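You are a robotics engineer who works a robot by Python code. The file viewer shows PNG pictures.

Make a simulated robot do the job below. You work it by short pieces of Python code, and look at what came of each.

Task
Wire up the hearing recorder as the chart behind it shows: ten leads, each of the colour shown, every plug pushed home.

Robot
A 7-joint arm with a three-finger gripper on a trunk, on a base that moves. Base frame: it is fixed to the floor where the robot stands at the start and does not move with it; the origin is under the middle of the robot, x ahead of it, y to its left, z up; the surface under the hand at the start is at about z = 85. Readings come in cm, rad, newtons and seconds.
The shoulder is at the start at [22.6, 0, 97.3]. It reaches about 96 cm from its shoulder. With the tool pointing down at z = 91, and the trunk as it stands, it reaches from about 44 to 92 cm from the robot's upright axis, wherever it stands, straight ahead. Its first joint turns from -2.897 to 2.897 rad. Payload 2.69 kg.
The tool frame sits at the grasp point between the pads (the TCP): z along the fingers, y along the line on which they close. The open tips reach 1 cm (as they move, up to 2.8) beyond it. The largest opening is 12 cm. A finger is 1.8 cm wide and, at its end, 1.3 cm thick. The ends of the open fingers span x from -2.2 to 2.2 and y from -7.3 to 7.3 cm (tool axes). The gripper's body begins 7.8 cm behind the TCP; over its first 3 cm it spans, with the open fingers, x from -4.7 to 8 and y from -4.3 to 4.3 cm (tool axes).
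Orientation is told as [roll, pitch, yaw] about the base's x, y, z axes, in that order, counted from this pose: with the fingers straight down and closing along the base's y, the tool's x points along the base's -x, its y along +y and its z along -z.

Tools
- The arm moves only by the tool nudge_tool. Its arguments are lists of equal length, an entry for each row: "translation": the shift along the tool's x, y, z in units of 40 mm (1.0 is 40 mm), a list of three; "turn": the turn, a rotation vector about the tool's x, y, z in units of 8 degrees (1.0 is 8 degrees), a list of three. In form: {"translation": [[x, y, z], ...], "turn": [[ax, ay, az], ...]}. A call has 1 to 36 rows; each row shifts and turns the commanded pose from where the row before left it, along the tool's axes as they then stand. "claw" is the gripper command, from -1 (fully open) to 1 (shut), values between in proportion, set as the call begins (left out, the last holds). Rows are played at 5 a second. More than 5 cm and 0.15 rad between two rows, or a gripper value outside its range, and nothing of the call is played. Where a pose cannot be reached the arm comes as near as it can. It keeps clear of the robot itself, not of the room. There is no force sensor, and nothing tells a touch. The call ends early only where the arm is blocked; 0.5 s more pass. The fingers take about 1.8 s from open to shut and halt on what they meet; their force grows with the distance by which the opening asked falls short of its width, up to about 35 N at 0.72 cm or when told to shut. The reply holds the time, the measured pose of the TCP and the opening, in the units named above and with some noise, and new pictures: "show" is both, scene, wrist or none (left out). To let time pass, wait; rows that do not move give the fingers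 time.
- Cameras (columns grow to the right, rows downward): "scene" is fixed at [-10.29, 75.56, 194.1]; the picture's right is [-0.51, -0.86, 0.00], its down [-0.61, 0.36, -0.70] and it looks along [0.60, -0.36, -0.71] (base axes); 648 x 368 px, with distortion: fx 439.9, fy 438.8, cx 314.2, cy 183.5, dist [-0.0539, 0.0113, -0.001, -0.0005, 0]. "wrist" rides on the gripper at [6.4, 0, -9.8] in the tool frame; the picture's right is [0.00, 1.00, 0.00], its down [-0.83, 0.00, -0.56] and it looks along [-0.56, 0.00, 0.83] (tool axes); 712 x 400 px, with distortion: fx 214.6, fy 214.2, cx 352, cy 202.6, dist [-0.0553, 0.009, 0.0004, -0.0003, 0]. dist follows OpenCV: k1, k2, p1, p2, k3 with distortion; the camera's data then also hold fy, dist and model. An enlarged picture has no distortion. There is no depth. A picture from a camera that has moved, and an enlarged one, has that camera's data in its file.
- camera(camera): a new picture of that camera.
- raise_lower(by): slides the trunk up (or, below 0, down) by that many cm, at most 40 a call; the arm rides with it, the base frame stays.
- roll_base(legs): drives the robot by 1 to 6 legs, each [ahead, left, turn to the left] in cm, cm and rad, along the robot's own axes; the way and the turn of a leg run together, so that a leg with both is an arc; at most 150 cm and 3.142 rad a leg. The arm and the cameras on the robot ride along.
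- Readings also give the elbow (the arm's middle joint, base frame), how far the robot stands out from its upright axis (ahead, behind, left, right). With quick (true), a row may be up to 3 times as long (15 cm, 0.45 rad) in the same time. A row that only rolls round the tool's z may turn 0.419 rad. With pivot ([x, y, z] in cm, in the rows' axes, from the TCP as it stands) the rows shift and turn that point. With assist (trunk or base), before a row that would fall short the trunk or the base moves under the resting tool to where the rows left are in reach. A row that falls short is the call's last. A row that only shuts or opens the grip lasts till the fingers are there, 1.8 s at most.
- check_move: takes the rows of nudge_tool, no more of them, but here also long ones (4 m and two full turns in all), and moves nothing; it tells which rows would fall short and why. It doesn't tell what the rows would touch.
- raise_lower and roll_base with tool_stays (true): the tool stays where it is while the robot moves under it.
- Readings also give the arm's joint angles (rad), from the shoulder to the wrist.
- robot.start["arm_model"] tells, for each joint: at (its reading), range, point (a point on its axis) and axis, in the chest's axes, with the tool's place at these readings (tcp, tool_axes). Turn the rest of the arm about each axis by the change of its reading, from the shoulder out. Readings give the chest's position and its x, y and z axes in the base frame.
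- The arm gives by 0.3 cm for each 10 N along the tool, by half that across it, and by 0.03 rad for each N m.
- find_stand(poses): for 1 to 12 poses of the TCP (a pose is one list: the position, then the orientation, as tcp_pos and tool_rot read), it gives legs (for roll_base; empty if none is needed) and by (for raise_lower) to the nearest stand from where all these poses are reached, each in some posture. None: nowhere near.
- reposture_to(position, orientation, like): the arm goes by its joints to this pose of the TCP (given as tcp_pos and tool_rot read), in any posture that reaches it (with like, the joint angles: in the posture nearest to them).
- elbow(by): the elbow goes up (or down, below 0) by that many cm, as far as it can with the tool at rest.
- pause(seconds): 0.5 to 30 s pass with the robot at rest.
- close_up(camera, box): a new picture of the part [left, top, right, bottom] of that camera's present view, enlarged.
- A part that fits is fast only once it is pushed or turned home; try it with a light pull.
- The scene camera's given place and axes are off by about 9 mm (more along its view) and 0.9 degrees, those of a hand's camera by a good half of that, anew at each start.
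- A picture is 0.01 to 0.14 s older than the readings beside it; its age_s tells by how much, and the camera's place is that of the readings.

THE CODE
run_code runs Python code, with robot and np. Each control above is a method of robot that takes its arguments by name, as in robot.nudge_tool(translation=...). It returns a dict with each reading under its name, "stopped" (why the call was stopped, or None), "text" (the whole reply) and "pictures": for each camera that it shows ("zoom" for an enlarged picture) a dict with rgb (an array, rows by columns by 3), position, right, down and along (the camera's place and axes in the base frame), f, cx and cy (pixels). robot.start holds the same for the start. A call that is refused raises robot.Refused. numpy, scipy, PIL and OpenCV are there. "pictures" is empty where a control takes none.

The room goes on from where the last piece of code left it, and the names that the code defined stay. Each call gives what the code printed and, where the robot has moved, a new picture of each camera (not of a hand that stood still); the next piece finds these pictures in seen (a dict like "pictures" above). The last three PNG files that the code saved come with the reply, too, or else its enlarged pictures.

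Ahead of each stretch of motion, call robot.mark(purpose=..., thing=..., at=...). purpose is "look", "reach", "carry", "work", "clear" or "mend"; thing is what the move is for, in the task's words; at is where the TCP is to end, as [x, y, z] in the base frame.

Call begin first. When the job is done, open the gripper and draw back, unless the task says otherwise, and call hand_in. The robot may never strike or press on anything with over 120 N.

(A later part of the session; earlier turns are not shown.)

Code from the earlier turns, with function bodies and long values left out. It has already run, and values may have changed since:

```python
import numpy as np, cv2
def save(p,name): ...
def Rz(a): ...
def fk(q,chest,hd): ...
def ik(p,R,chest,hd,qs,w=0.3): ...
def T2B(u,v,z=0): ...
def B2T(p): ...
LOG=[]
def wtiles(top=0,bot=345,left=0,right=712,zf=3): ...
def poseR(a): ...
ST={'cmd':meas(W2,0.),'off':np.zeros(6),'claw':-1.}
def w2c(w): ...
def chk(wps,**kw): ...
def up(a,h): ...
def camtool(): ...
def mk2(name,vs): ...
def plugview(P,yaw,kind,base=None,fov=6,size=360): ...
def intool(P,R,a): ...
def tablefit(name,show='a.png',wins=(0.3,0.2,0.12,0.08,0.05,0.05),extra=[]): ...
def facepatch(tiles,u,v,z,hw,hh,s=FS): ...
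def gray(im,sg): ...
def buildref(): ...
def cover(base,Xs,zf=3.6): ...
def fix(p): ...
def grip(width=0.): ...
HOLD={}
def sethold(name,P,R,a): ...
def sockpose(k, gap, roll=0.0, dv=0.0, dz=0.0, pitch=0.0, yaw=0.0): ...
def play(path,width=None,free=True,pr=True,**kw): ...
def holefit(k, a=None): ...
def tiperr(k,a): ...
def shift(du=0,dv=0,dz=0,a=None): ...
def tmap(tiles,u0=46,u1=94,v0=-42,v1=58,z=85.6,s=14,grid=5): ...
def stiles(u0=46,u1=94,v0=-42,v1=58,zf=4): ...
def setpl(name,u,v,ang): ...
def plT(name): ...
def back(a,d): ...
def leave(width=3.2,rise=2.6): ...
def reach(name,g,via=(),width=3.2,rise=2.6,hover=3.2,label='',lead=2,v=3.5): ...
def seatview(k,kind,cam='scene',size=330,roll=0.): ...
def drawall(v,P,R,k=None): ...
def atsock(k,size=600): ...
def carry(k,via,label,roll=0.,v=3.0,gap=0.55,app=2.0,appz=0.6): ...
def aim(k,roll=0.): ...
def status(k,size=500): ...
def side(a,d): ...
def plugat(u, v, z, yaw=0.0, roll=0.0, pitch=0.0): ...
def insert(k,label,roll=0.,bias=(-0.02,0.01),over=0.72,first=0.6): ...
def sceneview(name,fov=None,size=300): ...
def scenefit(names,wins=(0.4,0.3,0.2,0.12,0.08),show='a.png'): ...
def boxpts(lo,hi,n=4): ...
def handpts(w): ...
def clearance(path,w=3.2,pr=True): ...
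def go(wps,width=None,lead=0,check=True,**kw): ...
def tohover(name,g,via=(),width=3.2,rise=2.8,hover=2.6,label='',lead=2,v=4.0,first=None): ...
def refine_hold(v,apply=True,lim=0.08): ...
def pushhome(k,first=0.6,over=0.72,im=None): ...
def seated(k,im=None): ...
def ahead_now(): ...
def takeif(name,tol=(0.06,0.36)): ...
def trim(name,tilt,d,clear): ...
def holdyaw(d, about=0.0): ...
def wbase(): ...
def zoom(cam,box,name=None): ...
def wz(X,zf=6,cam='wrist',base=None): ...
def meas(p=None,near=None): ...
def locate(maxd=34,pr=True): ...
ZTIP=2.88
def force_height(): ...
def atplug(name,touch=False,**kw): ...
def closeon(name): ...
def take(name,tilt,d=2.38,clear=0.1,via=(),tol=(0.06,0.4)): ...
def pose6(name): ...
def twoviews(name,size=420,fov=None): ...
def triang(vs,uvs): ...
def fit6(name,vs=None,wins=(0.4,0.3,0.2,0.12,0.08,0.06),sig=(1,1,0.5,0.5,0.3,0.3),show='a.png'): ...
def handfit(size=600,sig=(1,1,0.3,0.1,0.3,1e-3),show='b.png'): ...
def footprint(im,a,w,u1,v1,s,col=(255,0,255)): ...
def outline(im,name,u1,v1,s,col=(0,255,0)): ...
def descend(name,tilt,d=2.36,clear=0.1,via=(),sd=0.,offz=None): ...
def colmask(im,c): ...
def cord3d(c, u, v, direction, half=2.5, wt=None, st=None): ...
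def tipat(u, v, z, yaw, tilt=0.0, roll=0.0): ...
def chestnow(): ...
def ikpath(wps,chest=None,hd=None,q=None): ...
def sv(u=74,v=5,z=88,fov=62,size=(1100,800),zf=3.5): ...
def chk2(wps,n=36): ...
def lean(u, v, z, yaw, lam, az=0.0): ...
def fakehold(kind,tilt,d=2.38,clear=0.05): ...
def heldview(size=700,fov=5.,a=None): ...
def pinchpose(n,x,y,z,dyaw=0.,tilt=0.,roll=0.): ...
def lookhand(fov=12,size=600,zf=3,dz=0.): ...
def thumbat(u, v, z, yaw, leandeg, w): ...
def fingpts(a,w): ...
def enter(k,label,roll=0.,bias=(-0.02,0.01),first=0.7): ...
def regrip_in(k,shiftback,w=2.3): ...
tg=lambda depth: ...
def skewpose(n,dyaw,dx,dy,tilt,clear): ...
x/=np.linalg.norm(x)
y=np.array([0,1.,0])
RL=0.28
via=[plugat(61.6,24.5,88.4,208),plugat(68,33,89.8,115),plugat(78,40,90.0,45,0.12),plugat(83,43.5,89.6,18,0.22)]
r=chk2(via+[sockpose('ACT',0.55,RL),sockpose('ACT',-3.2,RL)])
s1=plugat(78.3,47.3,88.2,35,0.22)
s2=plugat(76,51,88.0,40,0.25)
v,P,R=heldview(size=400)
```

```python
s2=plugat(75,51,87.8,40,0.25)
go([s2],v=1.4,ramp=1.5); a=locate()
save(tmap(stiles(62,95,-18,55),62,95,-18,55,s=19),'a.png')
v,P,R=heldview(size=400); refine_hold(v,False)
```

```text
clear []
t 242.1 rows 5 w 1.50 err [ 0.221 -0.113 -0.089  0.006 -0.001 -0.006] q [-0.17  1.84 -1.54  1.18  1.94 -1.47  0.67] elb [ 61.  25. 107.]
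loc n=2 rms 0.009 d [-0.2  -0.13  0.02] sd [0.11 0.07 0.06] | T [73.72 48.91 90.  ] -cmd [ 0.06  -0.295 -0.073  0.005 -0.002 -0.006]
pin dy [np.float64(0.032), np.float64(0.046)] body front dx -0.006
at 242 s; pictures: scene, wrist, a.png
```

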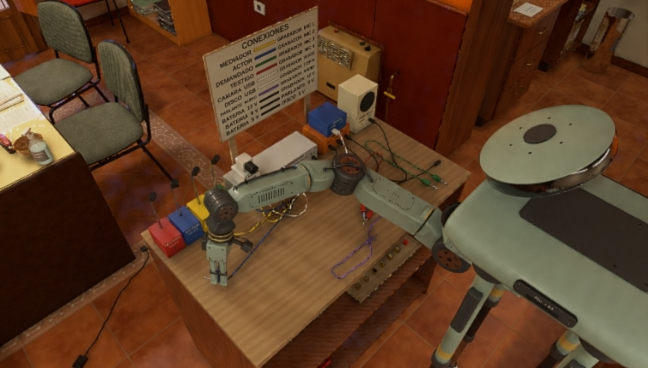

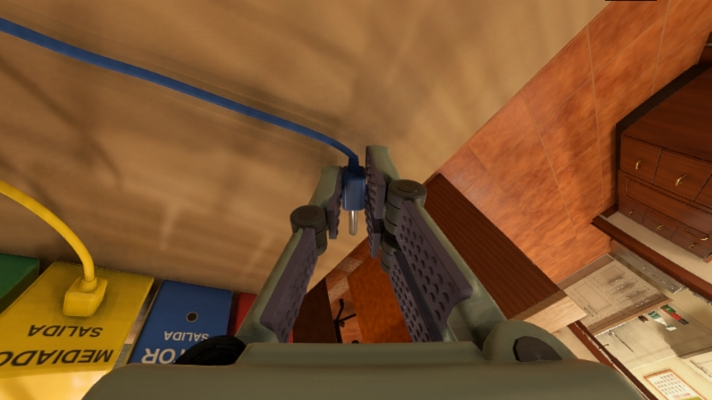

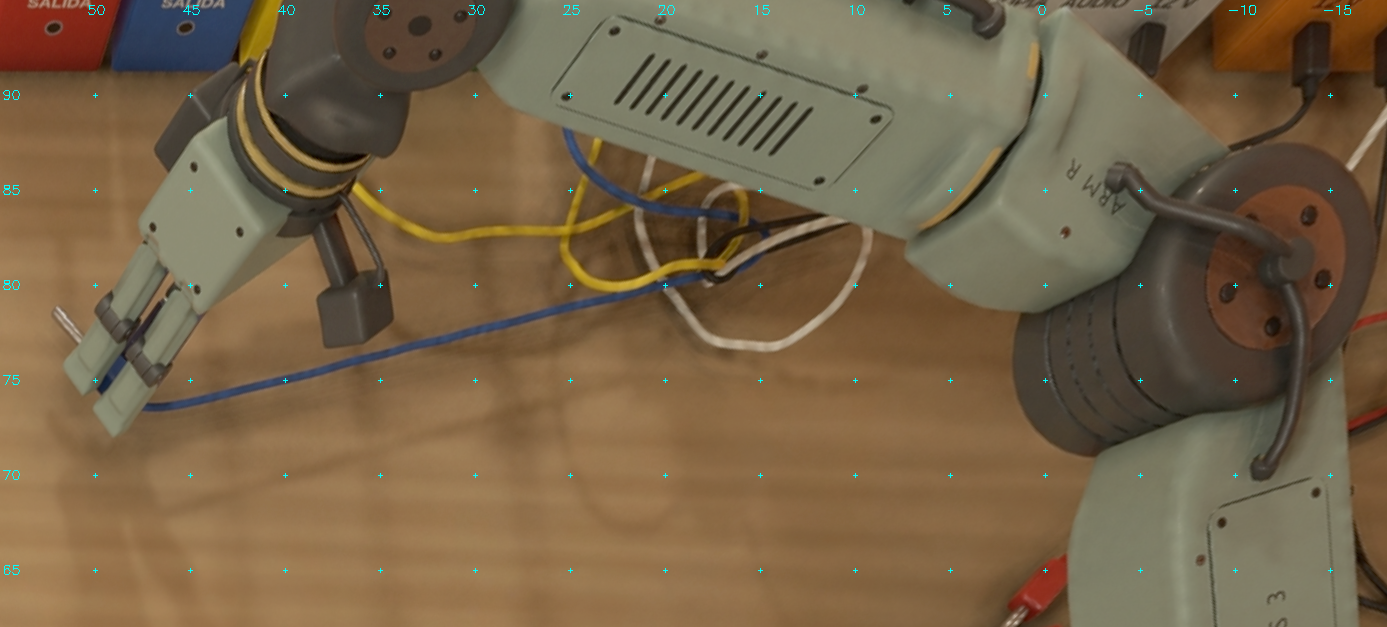

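```python
carry('ACT',[plugat(80,47.3,88.6,16,RL)],'blue lead to ACTOR',roll=RL,v=2.6,app=1.6,appz=0.2)
o=refine_hold(ST['v'],False)
save(tmap(stiles(62,95,-18,55),62,95,-18,55,s=19),'b.png')
```

```text
clear [(('fing', 'mics'), 3.18, 8), (('bump', 'necks'), 4.4, 8), (('wrist', 'necks'), 5.06, 8)]
t 244.5 rows 9 w 1.50 err [ 0.203 -0.154 -0.093  0.003  0.001  0.001] q [-0.14  1.87 -1.64  0.98  1.88 -1.38  1.13] elb [ 61.  24. 108.]
loc n=4 rms 0.006 d [-0.21 -0.01  0.03] sd [0.02 0.04 0.03] | T [85.9  45.15 90.29] -cmd [ 0.003 -0.221 -0.07   0.003  0.001 -0.   ]
hole [ 0.004  0.006 -0.003  0.004] tip [-0.562 -0.159 -0.066]
pin dy [np.float64(0.038), np.float64(0.048)] body front dx 0.03
at 244 s; pictures: scene, wrist, a.png, b.png
```

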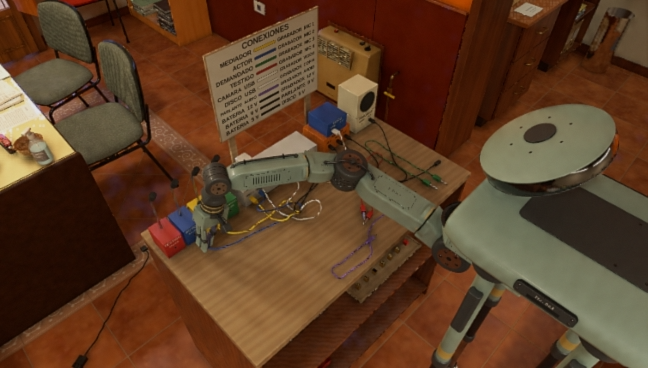

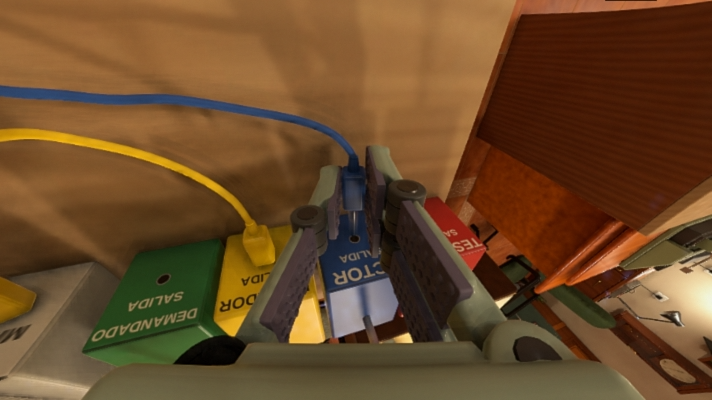

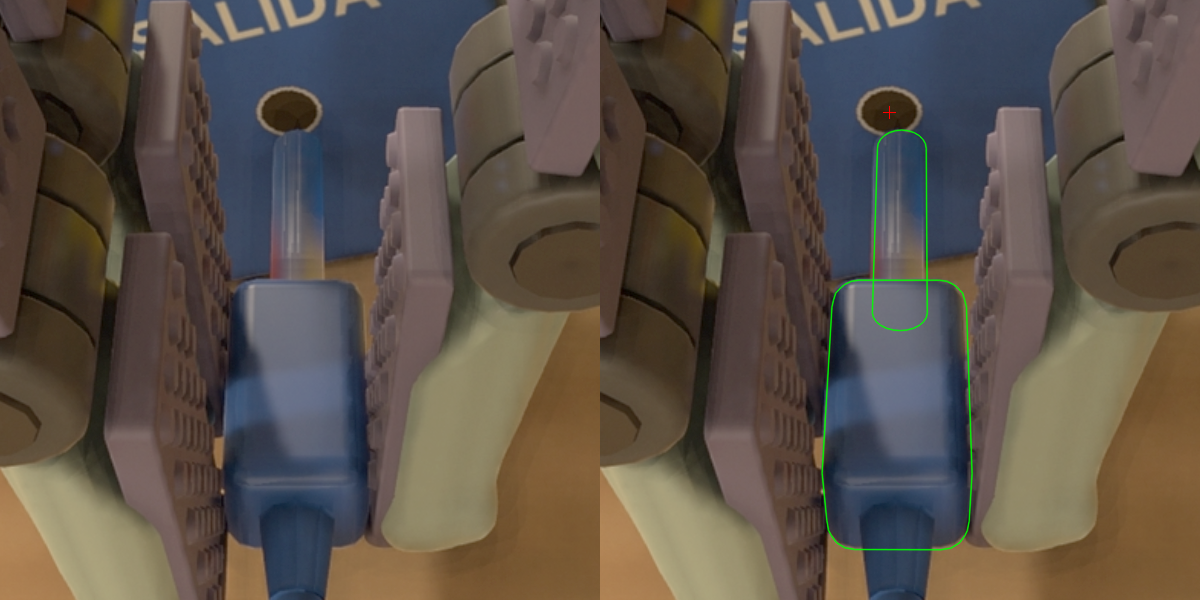

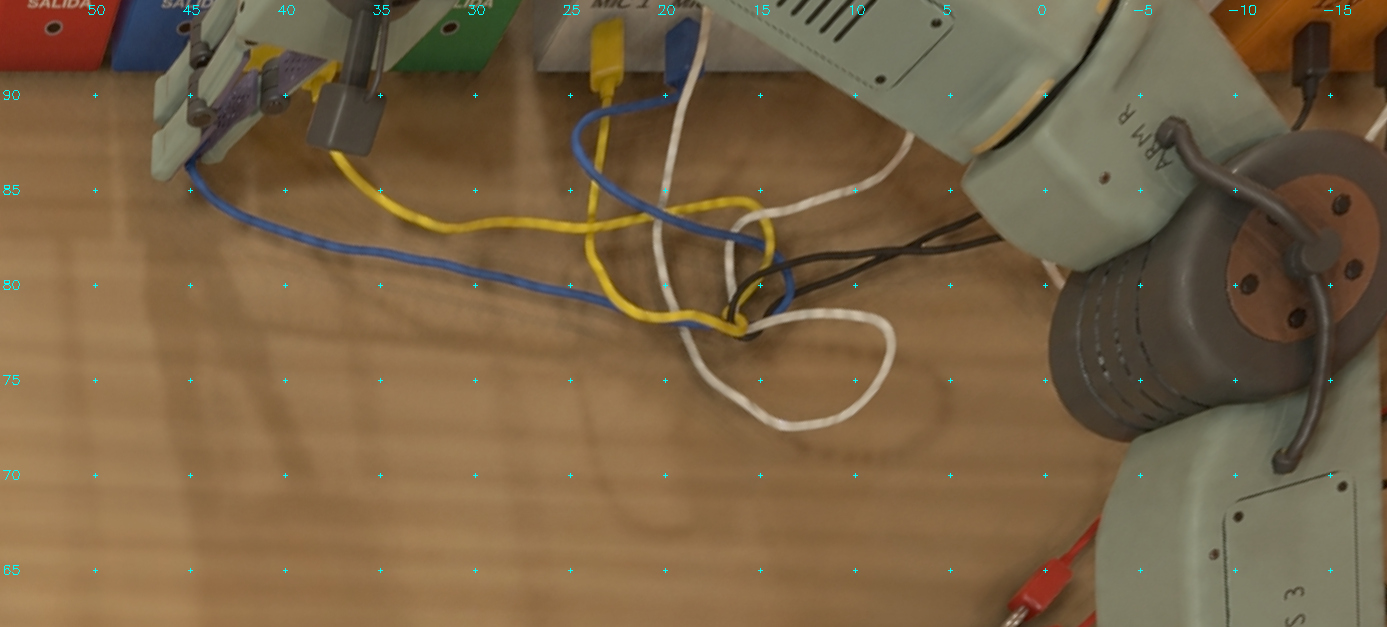

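```python
o=refine_hold(ST['v'],True); HOLD['dx0']=0.02
if enter('ACT','blue lead into ACTOR',roll=RL):
    tg=ST['tg']; play([tg(1.3),tg(1.9),tg(2.35)]); a=locate(); print(tiperr('ACT',a))
    d0,dx,ah=regrip_in('ACT',0.5,w=2.1)
    if 0.08<ah<0.5 and abs(dx)<0.2:
        grip(0.); a=locate(pr=False); v,P,R=heldview(size=400); o,dx=refine_hold(v,False); print(tiperr('ACT',a))
        tg=ST['tg']; play([tg(d) for d in (2.7,3.25,3.7,3.7,3.7,3.2,2.83)]); seated('ACT',v['rgb'])
```

```text
pin dy [np.float64(0.038), np.float64(0.048)] body front dx 0.03
trim v 0.117 z 0.059
pin dy [np.float64(-0.01), np.float64(0.02)] body front dx -0.026
entered [0.67  0.037 0.025] +dx 0.62
t 246.6 rows 3 w 1.50 err [-0.179 -0.217  0.069 -0.001 -0.009 -0.003] q [-0.22  1.84 -1.64  0.79  1.87 -1.43  1.03] elb [ 60.  27. 107.]
loc n=8 rms 0.010 d [-0.21  0.02 -0.12] sd [0.02 0.02 0.02] | T [88.42 45.33 90.38] -cmd [-0.392 -0.251 -0.051 -0.002 -0.009 -0.002]
[ 1.94   0.04  -0.014]
pin dy [np.float64(-0.144), np.float64(-0.156)] body front dx -0.01
hand back 0.44, ahead 0.12
t 248.5 width 1.55 None
pin dy [np.float64(-0.146), np.float64(-0.064)] body front dx 0.114
[1.866 0.055 0.032]
t 250.2 rows 7 w 1.55 err [ 0.215 -0.073 -0.003  0.007  0.005  0.001] q [-0.22  1.85 -1.66  0.78  1.88 -1.41  1.02] elb [ 60.  27. 107.]
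loc n=8 rms 0.010 d [-0.17  0.01 -0.08] sd [0.02 0.02 0.02] | T [88.93 45.35 90.34] -cmd [ 0.048 -0.115 -0.09   0.006  0.005  0.001]
pin dy [np.float64(0.128), np.float64(-0.192)] body front dx 0.09
tip [2.908 0.089 0.018] gap to face -0.065
at 250 s; pictures: scene, wrist, b.png, a.png
```

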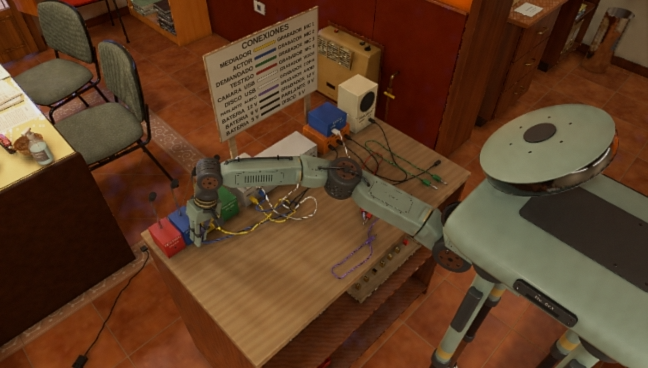

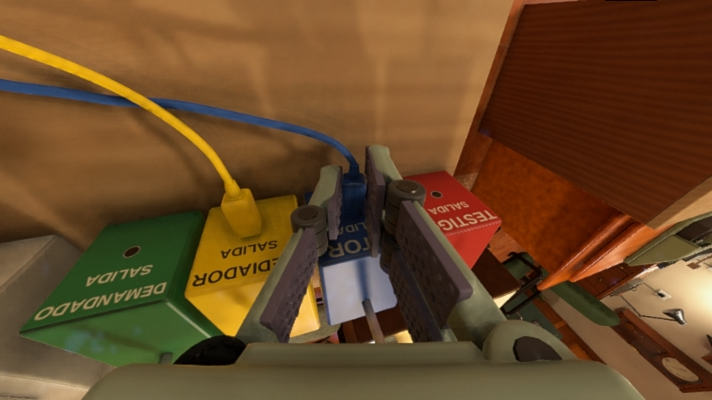

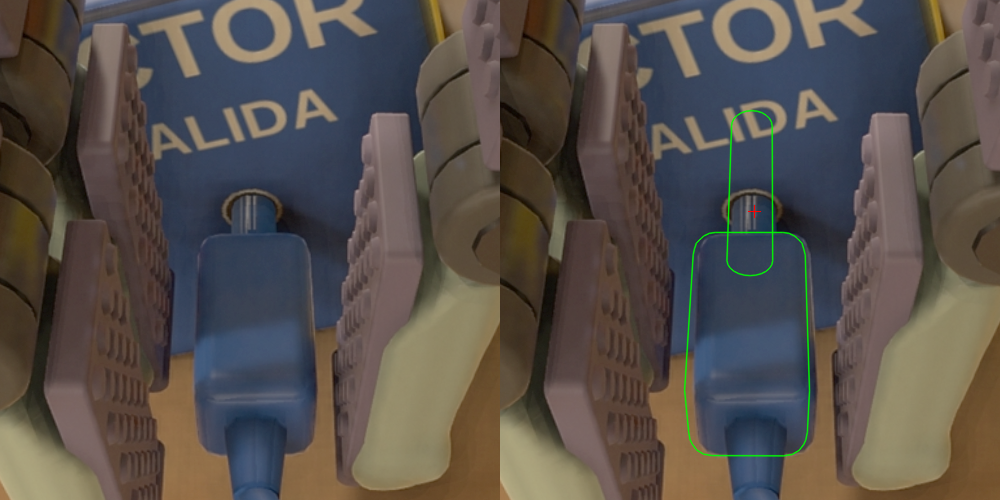

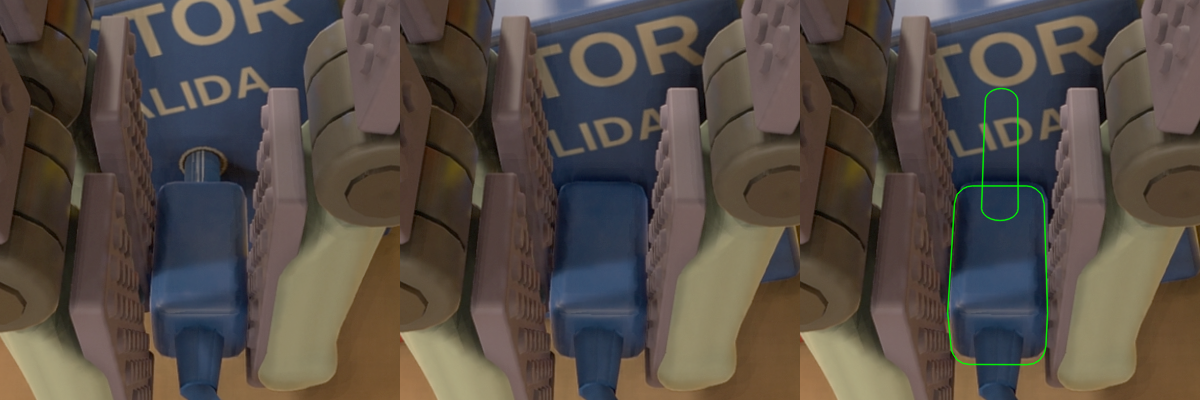

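```python
save(tmap(stiles(50,94,-41,-8,zf=6),50,94,-41,-8,s=27,grid=2),'a.png')
save(sv(76,-22,85.5,8,(1000,800),6),'b.png')
save(sv(65,-22,85.5,8,(1000,800),6),'c.png')
```

```text
at 250 s; pictures: a.png, b.png, c.png
```

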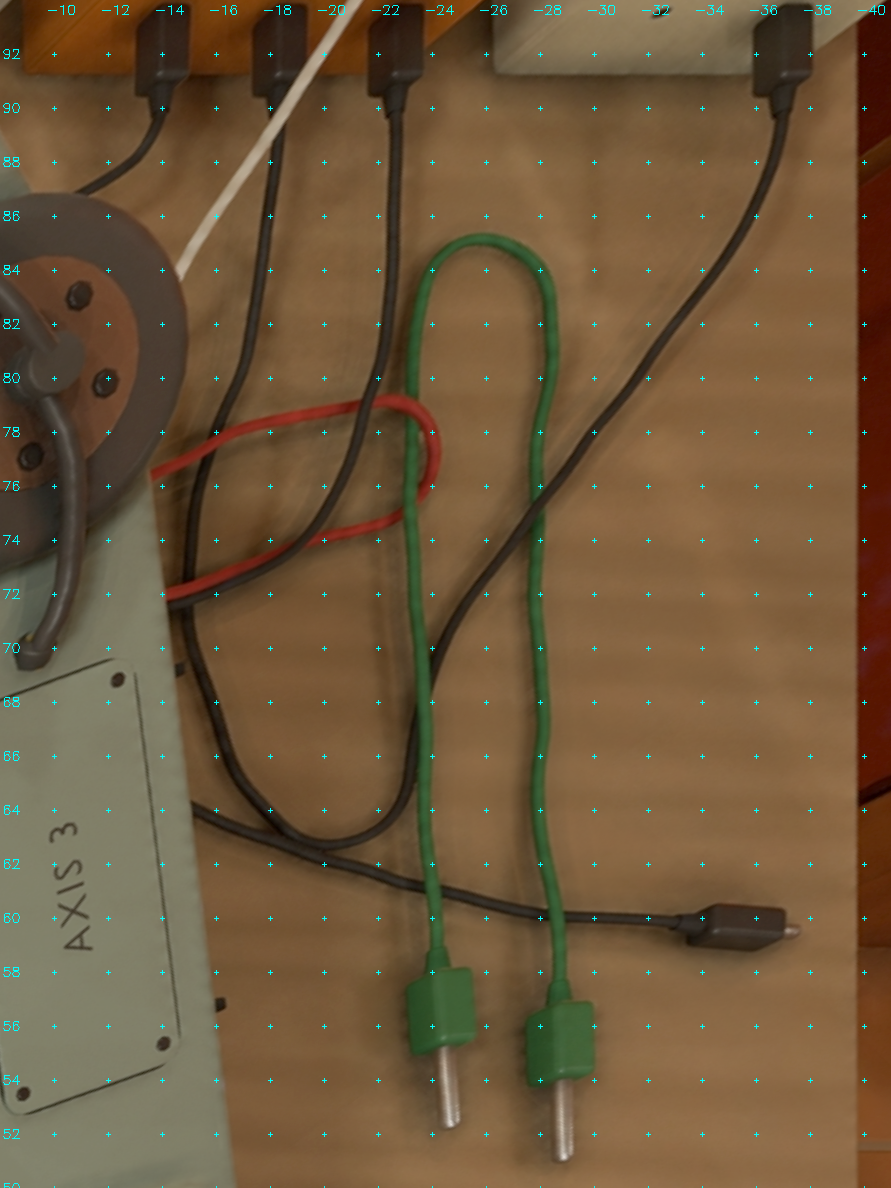

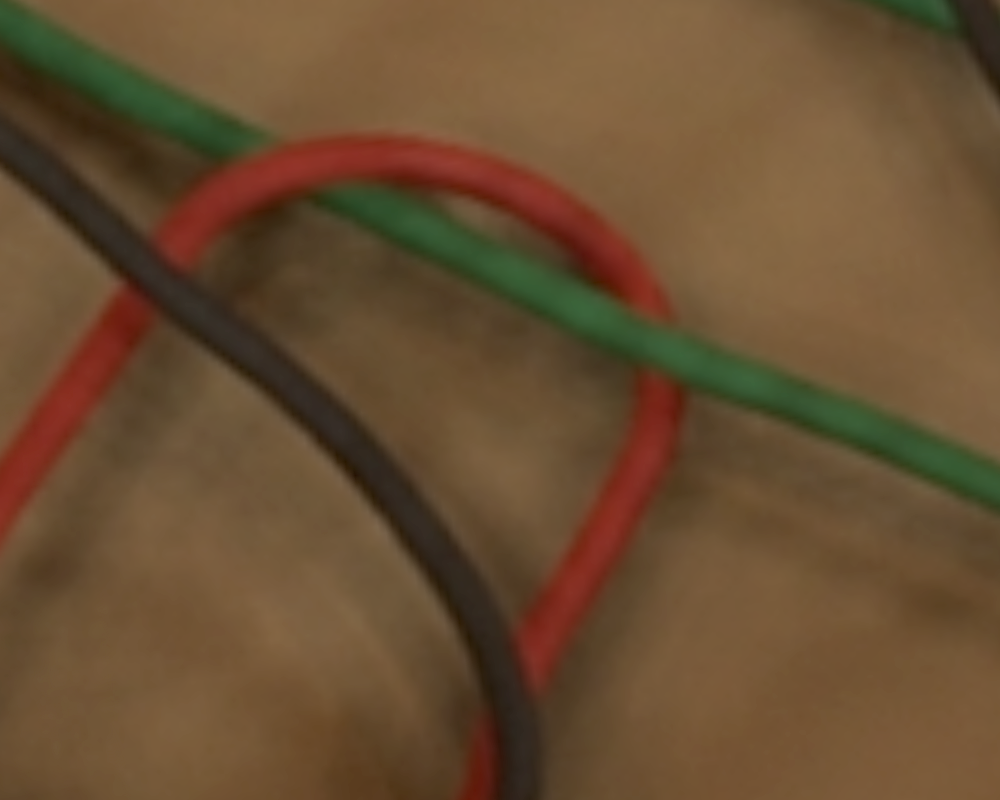

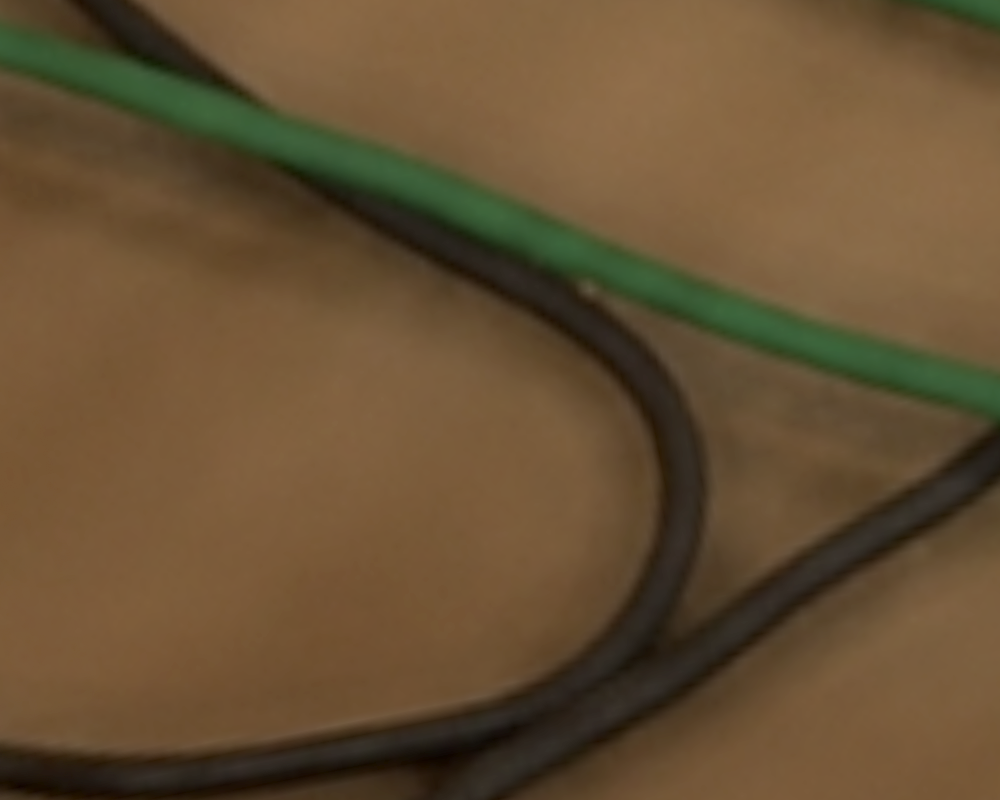

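```python
c=ST['cmd']+ST['off']; fz=poseR(c)[:,2]
first=c.copy(); first[:3]+=-2.0*fz+T2B(-1.0,0,0)
for yw in (-90,):
    gG=tipat(85.15,-25.8,85.05,yw)
    wps=[first,tipat(80,35,94.5,-12,4,6),tipat(79,-10,95,-65),tipat(84,-25,91,yw),gG]
    print(chk2(wps)); ikpath(wps)
    lift=[lean(85,-25.8,92,yw,0,-20),lean(86,-26,100,yw,10,-20),lean(86,-26,108,yw,22,-20),lean(85,-26,116,yw,34,-20),lean(83,-25,123,yw,44,-20),lean(78,-10,124,yw+10,48,-5),lean(73,20,124,yw+40,48,18),lean(72,38,122,yw+60,46,30)]
    ikpath(wps[-1:]+lift,q=np.array([1.2,1.8,-1.5,1.3,1.8,-1.7,2.6]))
    print(chk2(wps+lift))
save(np.zeros((10,10,3),np.uint8),'a.png')
```

```text
every row is in reach
[88. 45. 92.] [-0.18  1.89 -1.64  0.87  1.9  -1.43  1.07] err 0.00 elbow [ 65.   9. 108.]
[80. 35. 97.] [ 0.1   2.09 -1.59  1.32  2.02 -1.56  1.45] err 0.00 elbow [ 63.   0. 115.]
[ 79. -10.  98.] [ 1.15  2.14 -1.44  1.65  2.15 -1.64  1.69] err 0.00 elbow [ 47. -26. 117.]
[ 84. -25.  94.] [ 1.14  2.04 -1.63  1.31  2.04 -1.63  1.74] err 0.00 elbow [ 48. -28. 113.]
[ 85. -26.  88.] [ 1.12  1.96 -1.69  1.33  1.98 -1.55  1.74] err 0.00 elbow [ 49. -29. 111.]
[ 85. -26.  88.] [ 1.12  1.78 -1.47  1.33  1.75 -1.72  1.8 ] err 0.00 elbow [ 50. -30. 105.]
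[ 85. -26.  95.] [ 1.09  1.87 -1.41  1.23  1.81 -1.82  1.76] err 0.00 elbow [ 50. -29. 109.]
[ 86. -26. 103.] [ 1.13  1.97 -1.31  1.24  1.8  -1.78  1.76] err 0.00 elbow [ 48. -28. 112.]
[ 85. -26. 111.] [ 1.22  2.06 -1.19  1.31  1.76 -1.71  1.79] err 0.00 elbow [ 45. -28. 115.]
[ 84. -25. 118.] [ 1.31  2.12 -1.05  1.36  1.72 -1.64  1.8 ] err 0.00 elbow [ 42. -28. 118.]
[ 81. -24. 125.] [ 1.4   2.16 -0.92  1.42  1.69 -1.59  1.83] err 0.00 elbow [ 39. -28. 119.]
[ 76. -10. 126.] [ 1.42  2.15 -0.7   1.72  1.8  -1.57  2.04] err 0.00 elbow [ 38. -28. 119.]
[ 71.  19. 126.] [ 0.62  2.16 -0.68  1.74  1.63 -1.82  2.21] err 0.00 elbow [ 56. -15. 120.]
[ 70.  37. 124.] [ 0.11  2.16 -0.91  1.53  1.47 -1.78  2.04] err 0.00 elbow [ 60.  -1. 119.]
every row is in reach
at 250 s; pictures: scene, wrist, a.png
```

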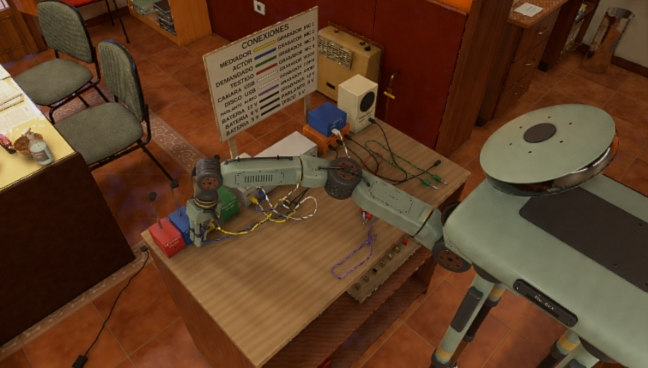

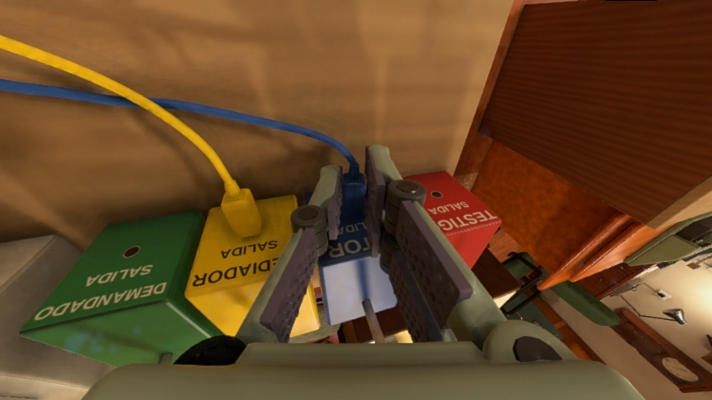

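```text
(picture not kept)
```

```python
ST['off']=np.r_[-0.0,-0.08,0,0,0,0]
robot.mark(purpose='reach',thing='green lead, at its bend',at=gG[:3].tolist())
go([first,tipat(79.5,35,94,-12,4,6),tipat(78.5,-8,94.5,-62),tipat(83.5,-25,91,-88),up(gG,2.4)],width=2.3,lead=2,v=[1.8,4,4.6,4,2.5],ramp=1.8)
a=locate()
img=tmap(wtiles(),78,92,-33,-18,z=85.25,s=55,grid=1); footprint(img,gG,1.6,92,-18,55); save(img,'a.png')
```

```text
clear [(('fing', 'mics'), 0.47, 0), (('bump', 'necks'), 1.69, 0), (('palm', 'spk'), 2.03, 21)]
t 255.7 rows 24 w 2.27 err [ 0.05  -0.13   0.083 -0.001  0.     0.005] q [ 1.11  1.83 -1.48  1.29  1.8  -1.73  1.78] elb [ 56. -16. 107.]
loc n=1 rms 0.001 d [-0.02  0.14 -0.06] sd [0.05 0.03 0.07] | T [ 85.16 -25.72  90.27] -cmd [-0.006 -0.001  0.019 -0.     0.     0.004]
at 256 s; pictures: scene, wrist, a.png
```

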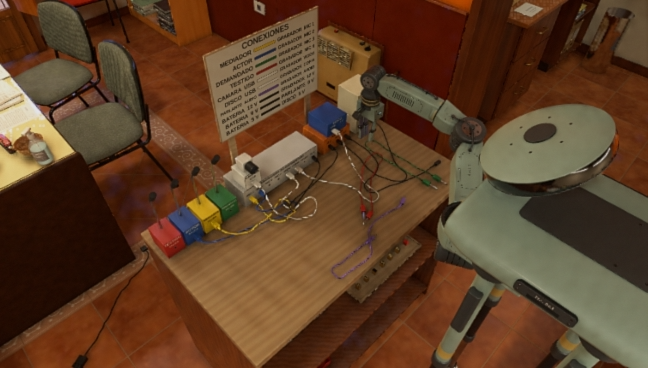

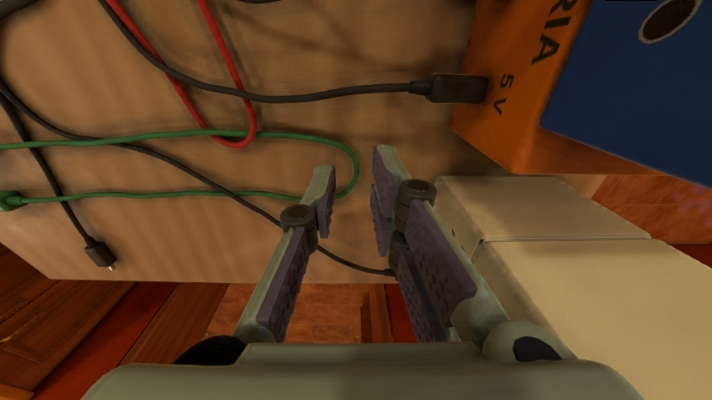

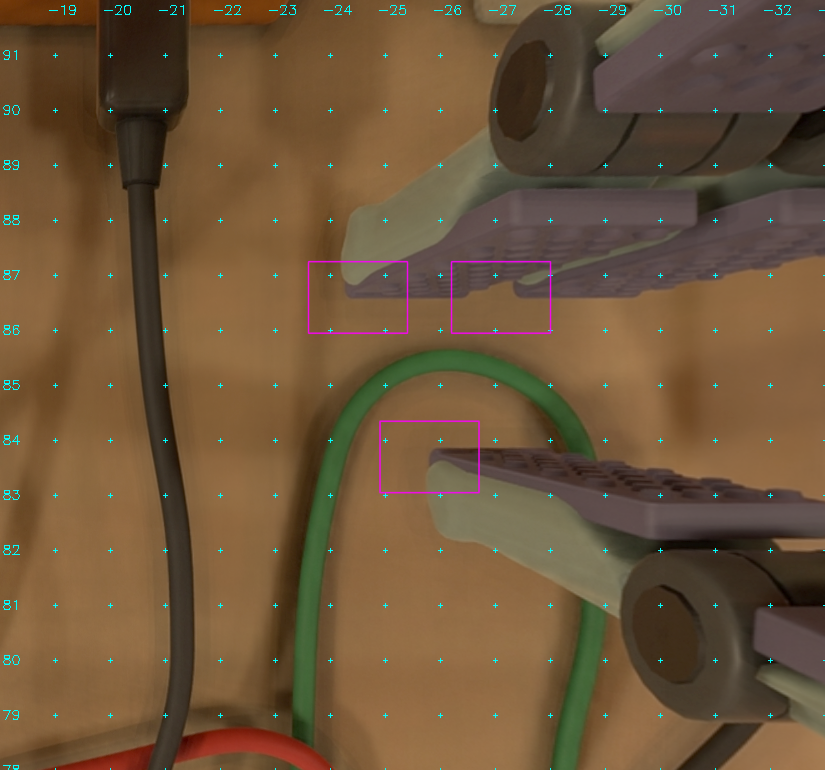

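```python
gG=tipat(85.35,-26.15,85.05,-90)
ST['off']=np.r_[(ST['loc']-ST['cmd'])[:3]*[1,1,0.5],0,0,0]
go([gG],width=1.6,v=0.9,ramp=1.3); grip(0.); w=ST['last']['width']
if 0.1<w<0.5:
    yw=-90; L=[lean(85.8,-26.1,90,yw,2,-20),lean(87,-26,96,yw,10,-20),lean(88,-26,102,yw,20,-20)]
    robot.mark(purpose='carry',thing='green lead (drawn out of the pile)',at=L[-1][:3].tolist())
    go(L,v=[2,2.6,2.6],ramp=1.8)
save(sv(75,-24,92,22,(1100,800),4),'a.png')
```

```text
clear [(('palm', 'spk'), 1.83, 3), (('wrist', 'spk'), 2.66, 3), (('fing', 'spk'), 2.83, 3)]
t 257.2 rows 4 w 1.61 err [ 0.097 -0.204 -0.05  -0.002  0.     0.004] q [ 1.11  1.8  -1.49  1.3   1.77 -1.7   1.77] elb [ 56. -16. 106.]
t 257.7 width 0.2 None
clear [(('palm', 'spk'), 1.77, 2), (('fing', 'spk'), 2.19, 8), (('wrist', 'spk'), 2.88, 0)]
t 260.1 rows 9 w 0.00 err [ 0.099 -0.161  0.123 -0.003 -0.003  0.004] q [ 1.18  1.97 -1.25  1.33  1.7  -1.66  1.81] elb [ 53. -16. 112.]
at 260 s; pictures: scene, wrist, a.png
```

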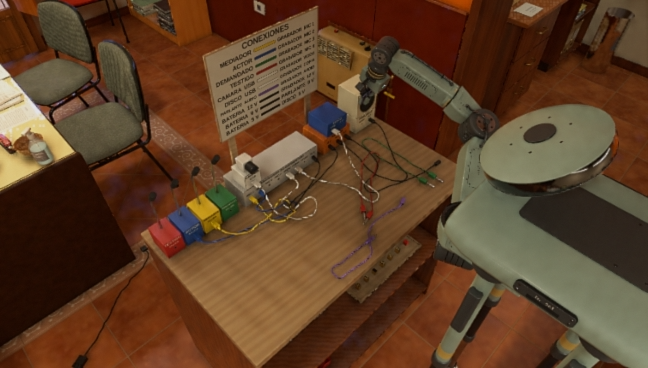

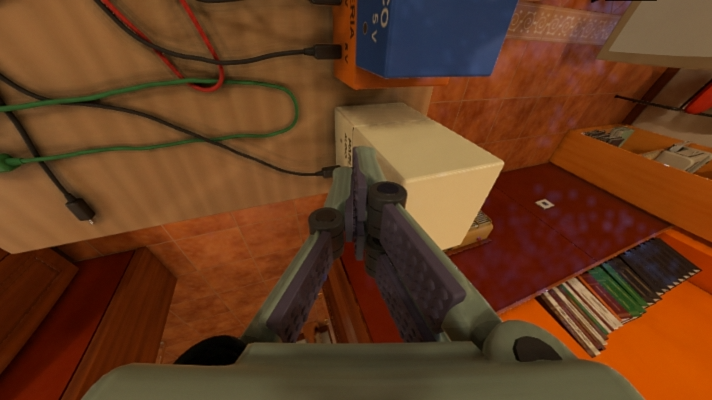

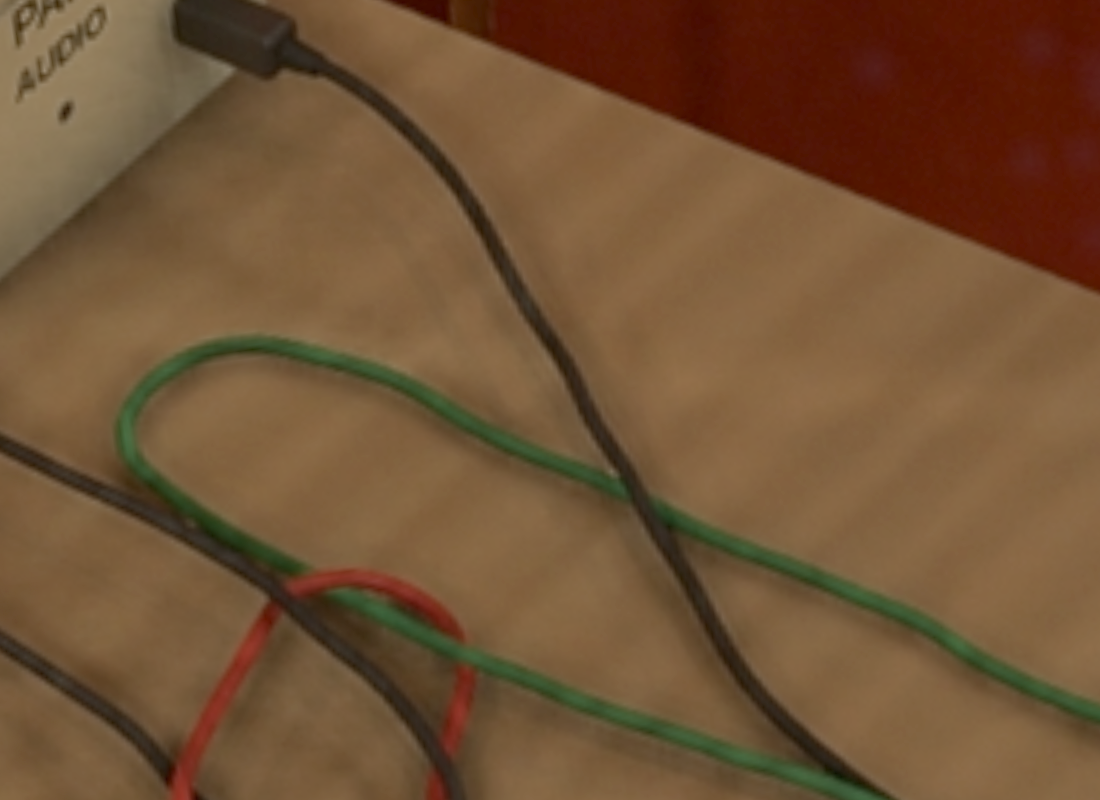

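```python
a=locate()
img=tmap(wtiles(),70,92,-36,-16,z=85.25,s=40,grid=1); save(img,'a.png')
print(ZTIP)
yw=-90
pre=[lean(85.6,-26,91,yw,4,0),tipat(85.4,-26.1,85.05,yw)]
L=[lean(85.6,-26.1,86.1,yw,15,0),lean(85.7,-26.1,87.3,yw,35,0),lean(85.8,-26.1,89,yw,55,0),lean(85.8,-26.1,91.3,yw,74,0),lean(88.5,-26,91.3,yw,76,0),lean(88,-26,104,yw,72,-8),lean(86,-26,122,yw,68,-15)]
print(chk2(pre+L)); ikpath(pre+L)
for w in L: 
    HP=handpts(0.7); print({k:round(float((w[:3]+p@poseR(w).T)[:,2].min()),1) for k,p in HP.items()})
```

```text
loc n=3 rms 0.006 d [ 0.11  0.06 -0.11] sd [0.04 0.05 0.05] | T [ 87.27 -25.78 104.63] -cmd [ 0.186 -0.066  0.01  -0.004 -0.004  0.005]
2.88
every row is in reach
[ 85. -26.  94.] [ 1.13  1.84 -1.37  1.3   1.76 -1.76  1.78] err 0.00 elbow [ 49. -30. 107.]
[ 85. -26.  88.] [ 1.11  1.77 -1.45  1.31  1.73 -1.74  1.79] err 0.00 elbow [ 50. -30. 105.]
[ 85. -26.  89.] [ 1.3   1.71 -1.35  1.58  1.64 -1.54  1.87] err 0.00 elbow [ 44. -33. 103.]
[ 84. -26.  90.] [ 1.5   1.58 -1.28  1.87  1.44 -1.28  1.96] err 0.00 elbow [ 37. -36.  99.]
[ 84. -26.  91.] [ 1.65  1.38 -1.26  2.09  1.17 -1.04  2.  ] err 0.00 elbow [ 32. -36.  92.]
[ 83. -26.  92.] [ 1.76  1.14 -1.29  2.2   0.91 -0.81  1.98] err 0.00 elbow [ 29. -33.  83.]
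[ 86. -26.  92.] [ 1.69  1.12 -1.29  2.14  0.85 -0.77  1.99] err 0.00 elbow [ 31. -33.  82.]
[ 85. -26. 105.] [ 1.57  1.45 -1.07  2.11  0.96 -1.05  2.14] err 0.00 elbow [ 35. -36.  95.]
[ 83. -25. 123.] [ 1.46  1.85 -0.82  1.8   1.27 -1.31  2.02] err 0.00 elbow [ 38. -34. 110.]
{'palm': 95.7, 'bump': 96.6, 'cam': 97.1, 'fing': 85.7, 'wrist': 101.5}
{'palm': 93.9, 'bump': 95.6, 'cam': 96.2, 'fing': 86.4, 'wrist': 99.2}
{'palm': 91.8, 'bump': 94.1, 'cam': 94.6, 'fing': 87.7, 'wrist': 95.9}
{'palm': 90.2, 'bump': 92.8, 'cam': 93.2, 'fing': 89.7, 'wrist': 92.4}
{'palm': 89.8, 'bump': 92.4, 'cam': 92.8, 'fing': 89.5, 'wrist': 91.6}
{'palm': 103.0, 'bump': 106.2, 'cam': 105.2, 'fing': 102.3, 'wrist': 105.8}
{'palm': 121.7, 'bump': 125.3, 'cam': 123.1, 'fing': 120.3, 'wrist': 125.2}
at 260 s; pictures: scene, wrist, a.png
```

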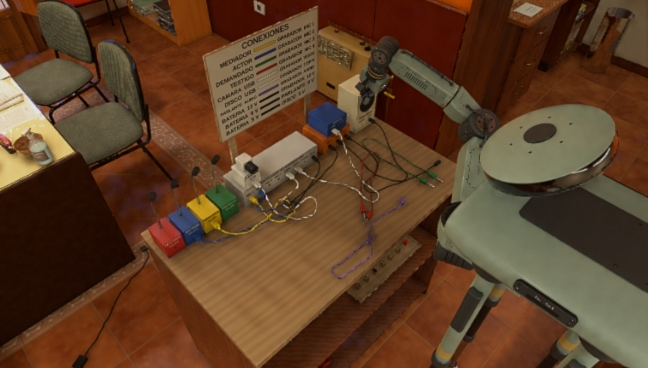

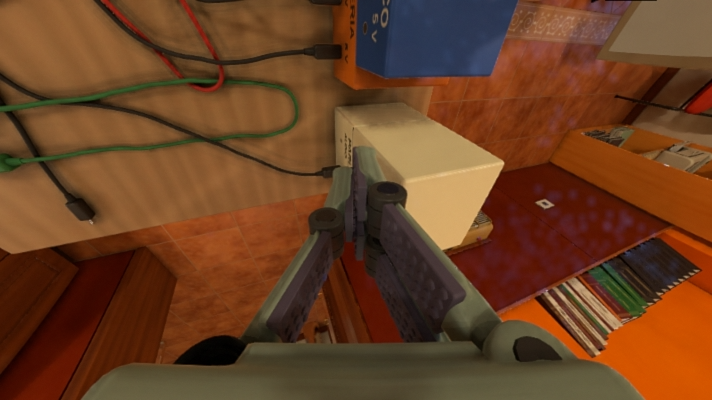

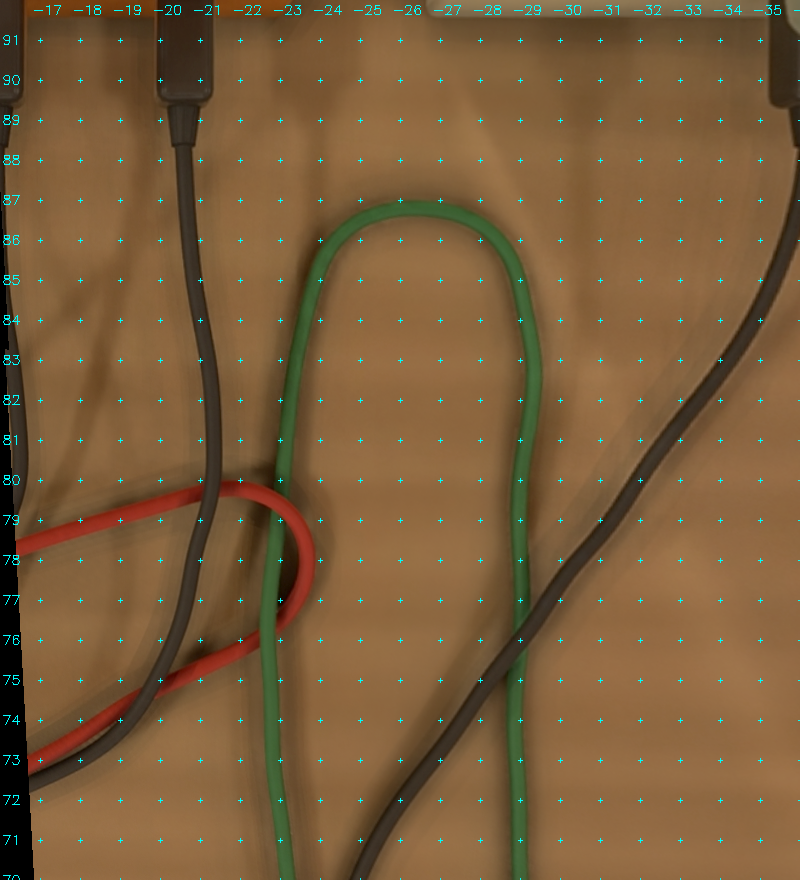

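```python
for (u,v,d) in [(86.8,-26.4,90),(86.2,-24.5,45),(84,-23.4,5),(82,-23.1,0),(80.7,-23,0),(86.1,-28.4,135),(84,-29.2,0),(82,-29.3,0),(80,-29,0),(78,-29,0),(73,-22.8,0),(70,-23.2,0)]:
    try: print((u,v),cord3d('G',u,v,d,half=1.2))
    except Exception as e:
        print('err',e); break
save(sv(83,-26,85.5,8,(1000,800),6),'a.png')
```

```text
(86.8, -26.4) [array([ 86.79, -26.4 ,  85.22])]
(86.2, -24.5) [array([ 85.89, -24.19,  85.81])]
(84, -23.4) [array([ 83.95, -22.83,  89.16]), array([ 84.02, -23.58,  85.25])]
(82, -23.1) [array([ 82.  , -23.23,  85.25])]
(80.7, -23) [array([ 80.7 , -23.07,  85.39])]
(86.1, -28.4) [array([ 86.1 , -28.4 ,  85.11])]
(84, -29.2) [array([ 84.  , -29.15,  85.24])]
(82, -29.3) [array([ 82.  , -29.25,  85.31])]
(80, -29) [array([ 80.  , -28.94,  85.32])]
(78, -29) [array([ 78.  , -28.99,  85.24])]
(73, -22.8) [array([ 73.  , -22.78,  85.56])]
(70, -23.2) [array([ 70.  , -23.15,  85.55])]
at 260 s; pictures: a.png
```

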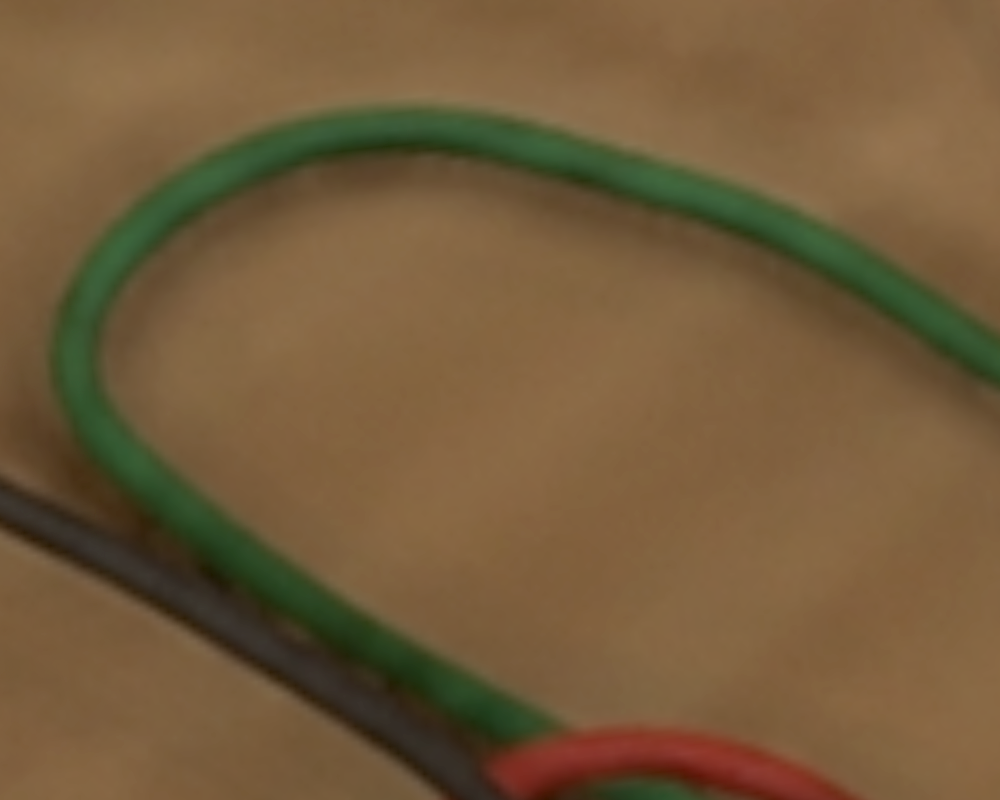

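```python
def armsim(wps,q=None,a0=None,every=None,pr=True):
    c0,h0=chestnow(); q=np.array(LOG[-1]['joint angles']) if q is None else np.array(q,float); a=ST['cmd'] if a0 is None else a0; out=[]
    for w in wps:
        n=max(2,int(max(np.linalg.norm((w-a)[:3])/1.0,np.linalg.norm((w-a)[3:])/0.04)))
        for s in np.linspace(0,1,n+1)[1:]:
            b=a+(w-a)*s; q,e=ik(b[:3],poseR(b),c0,h0,q)
        a=w; pts=fk(q,c0,h0)[2]; out.append(q.copy())
        if pr: print(B2T(a[:3]).round(0),q.round(2),'err %.2f'%e,'elbow',B2T(pts[3]).round(0),'wrist',B2T(pts[5]).round(0))
    return out
# compare with what the robot really did
print('real', LOG[-1]['joint angles'])
armsim([lean(85.8,-26.1,90,-90,2,-20),lean(87,-26,96,-90,10,-20),lean(88,-26,102,-90,20,-20)],q=[1.11,1.8,-1.49,1.3,1.77,-1.7,1.77],a0=gG)
print('real ACT->hover [1.11 1.83 -1.48 1.29 1.8 -1.73 1.78]')
armsim([tipat(79.5,35,94,-12,4,6),tipat(78.5,-8,94.5,-62),tipat(83.5,-25,91,-88),up(gG,2.4)],q=[-0.22,1.85,-1.66,0.78,1.88,-1.41,1.02],a0=first)
print('plan')
P0=[tipat(86.7,-26.4,85.0,-90)]
L=[lean(86.7,-26.4,86.1,yw,16,0),lean(86.6,-26.4,87.2,yw,33,0),lean(86.1,-26.4,89.2,yw,50,0),lean(85,-26.4,93,yw,70,0),lean(84.5,-26.4,99,yw,86,0),lean(86,-26,110,yw,88,-5),lean(86,-26,122,yw,88,-10)]
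armsim(P0+L)
save(np.zeros((10,10,3),np.uint8),'a.png')
```

```text
real [1.175, 1.967, -1.253, 1.33, 1.703, -1.66, 1.808]
[ 86. -26.  93.] [ 1.11  1.86 -1.44  1.26  1.8  -1.74  1.77] err 0.00 elbow [ 50. -29. 108.] wrist [ 85. -26. 116.]
[ 87. -26.  99.] [ 1.14  1.94 -1.37  1.29  1.79 -1.7   1.78] err 0.00 elbow [ 49. -29. 111.] wrist [ 83. -24. 122.]
[ 87. -26. 105.] [ 1.19  2.   -1.29  1.34  1.75 -1.63  1.81] err 0.00 elbow [ 47. -29. 113.] wrist [ 80. -23. 127.]
real ACT->hover [1.11 1.83 -1.48 1.29 1.8 -1.73 1.78]
[79. 35. 97.] [ 0.11  2.08 -1.58  1.35  2.01 -1.56  1.47] err 0.00 elbow [ 63.  -0. 115.] wrist [ 77.  33. 120.]
[78. -8. 97.] [ 1.13  2.14 -1.43  1.69  2.15 -1.62  1.69] err 0.00 elbow [ 47. -26. 117.] wrist [ 78.  -8. 121.]
[ 84. -25.  94.] [ 1.15  2.05 -1.63  1.33  2.05 -1.63  1.71] err 0.00 elbow [ 48. -28. 114.] wrist [ 83. -25. 117.]
[ 85. -26.  90.] [ 1.11  1.99 -1.68  1.28  2.   -1.59  1.72] err 0.00 elbow [ 49. -28. 112.] wrist [ 85. -26. 114.]
plan
[ 87. -26.  88.] [ 1.07  1.77 -1.46  1.24  1.72 -1.74  1.76] err 0.00 elbow [ 51. -29. 105.] wrist [ 87. -26. 111.]
[ 86. -26.  89.] [ 1.28  1.72 -1.36  1.55  1.64 -1.51  1.86] err 0.00 elbow [ 45. -33. 103.] wrist [ 79. -26. 111.]
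[ 85. -26.  90.] [ 1.47  1.62 -1.31  1.81  1.48 -1.28  1.94] err 0.00 elbow [ 38. -36. 100.] wrist [ 72. -26. 109.]
[ 84. -26.  91.] [ 1.62  1.49 -1.28  2.02  1.28 -1.06  2.  ] err 0.00 elbow [ 33. -36.  95.] wrist [ 66. -26. 106.]
[ 82. -26.  94.] [ 1.76  1.28 -1.27  2.19  1.03 -0.83  2.03] err 0.00 elbow [ 28. -35.  88.] wrist [ 60. -26. 102.]
[ 82. -26.  99.] [ 1.79  1.14 -1.23  2.24  0.87 -0.67  2.03] err 0.00 elbow [ 27. -33.  83.] wrist [ 58. -26. 101.]
[ 83. -26. 110.] [ 1.63  1.34 -1.02  2.19  0.82 -0.84  2.19] err 0.00 elbow [ 32. -36.  91.] wrist [ 60. -24. 111.]
[ 83. -26. 122.] [ 1.55  1.62 -0.86  2.03  0.95 -0.98  2.2 ] err 0.00 elbow [ 35. -36. 102.] wrist [ 60. -21. 123.]
at 260 s; pictures: a.png
```

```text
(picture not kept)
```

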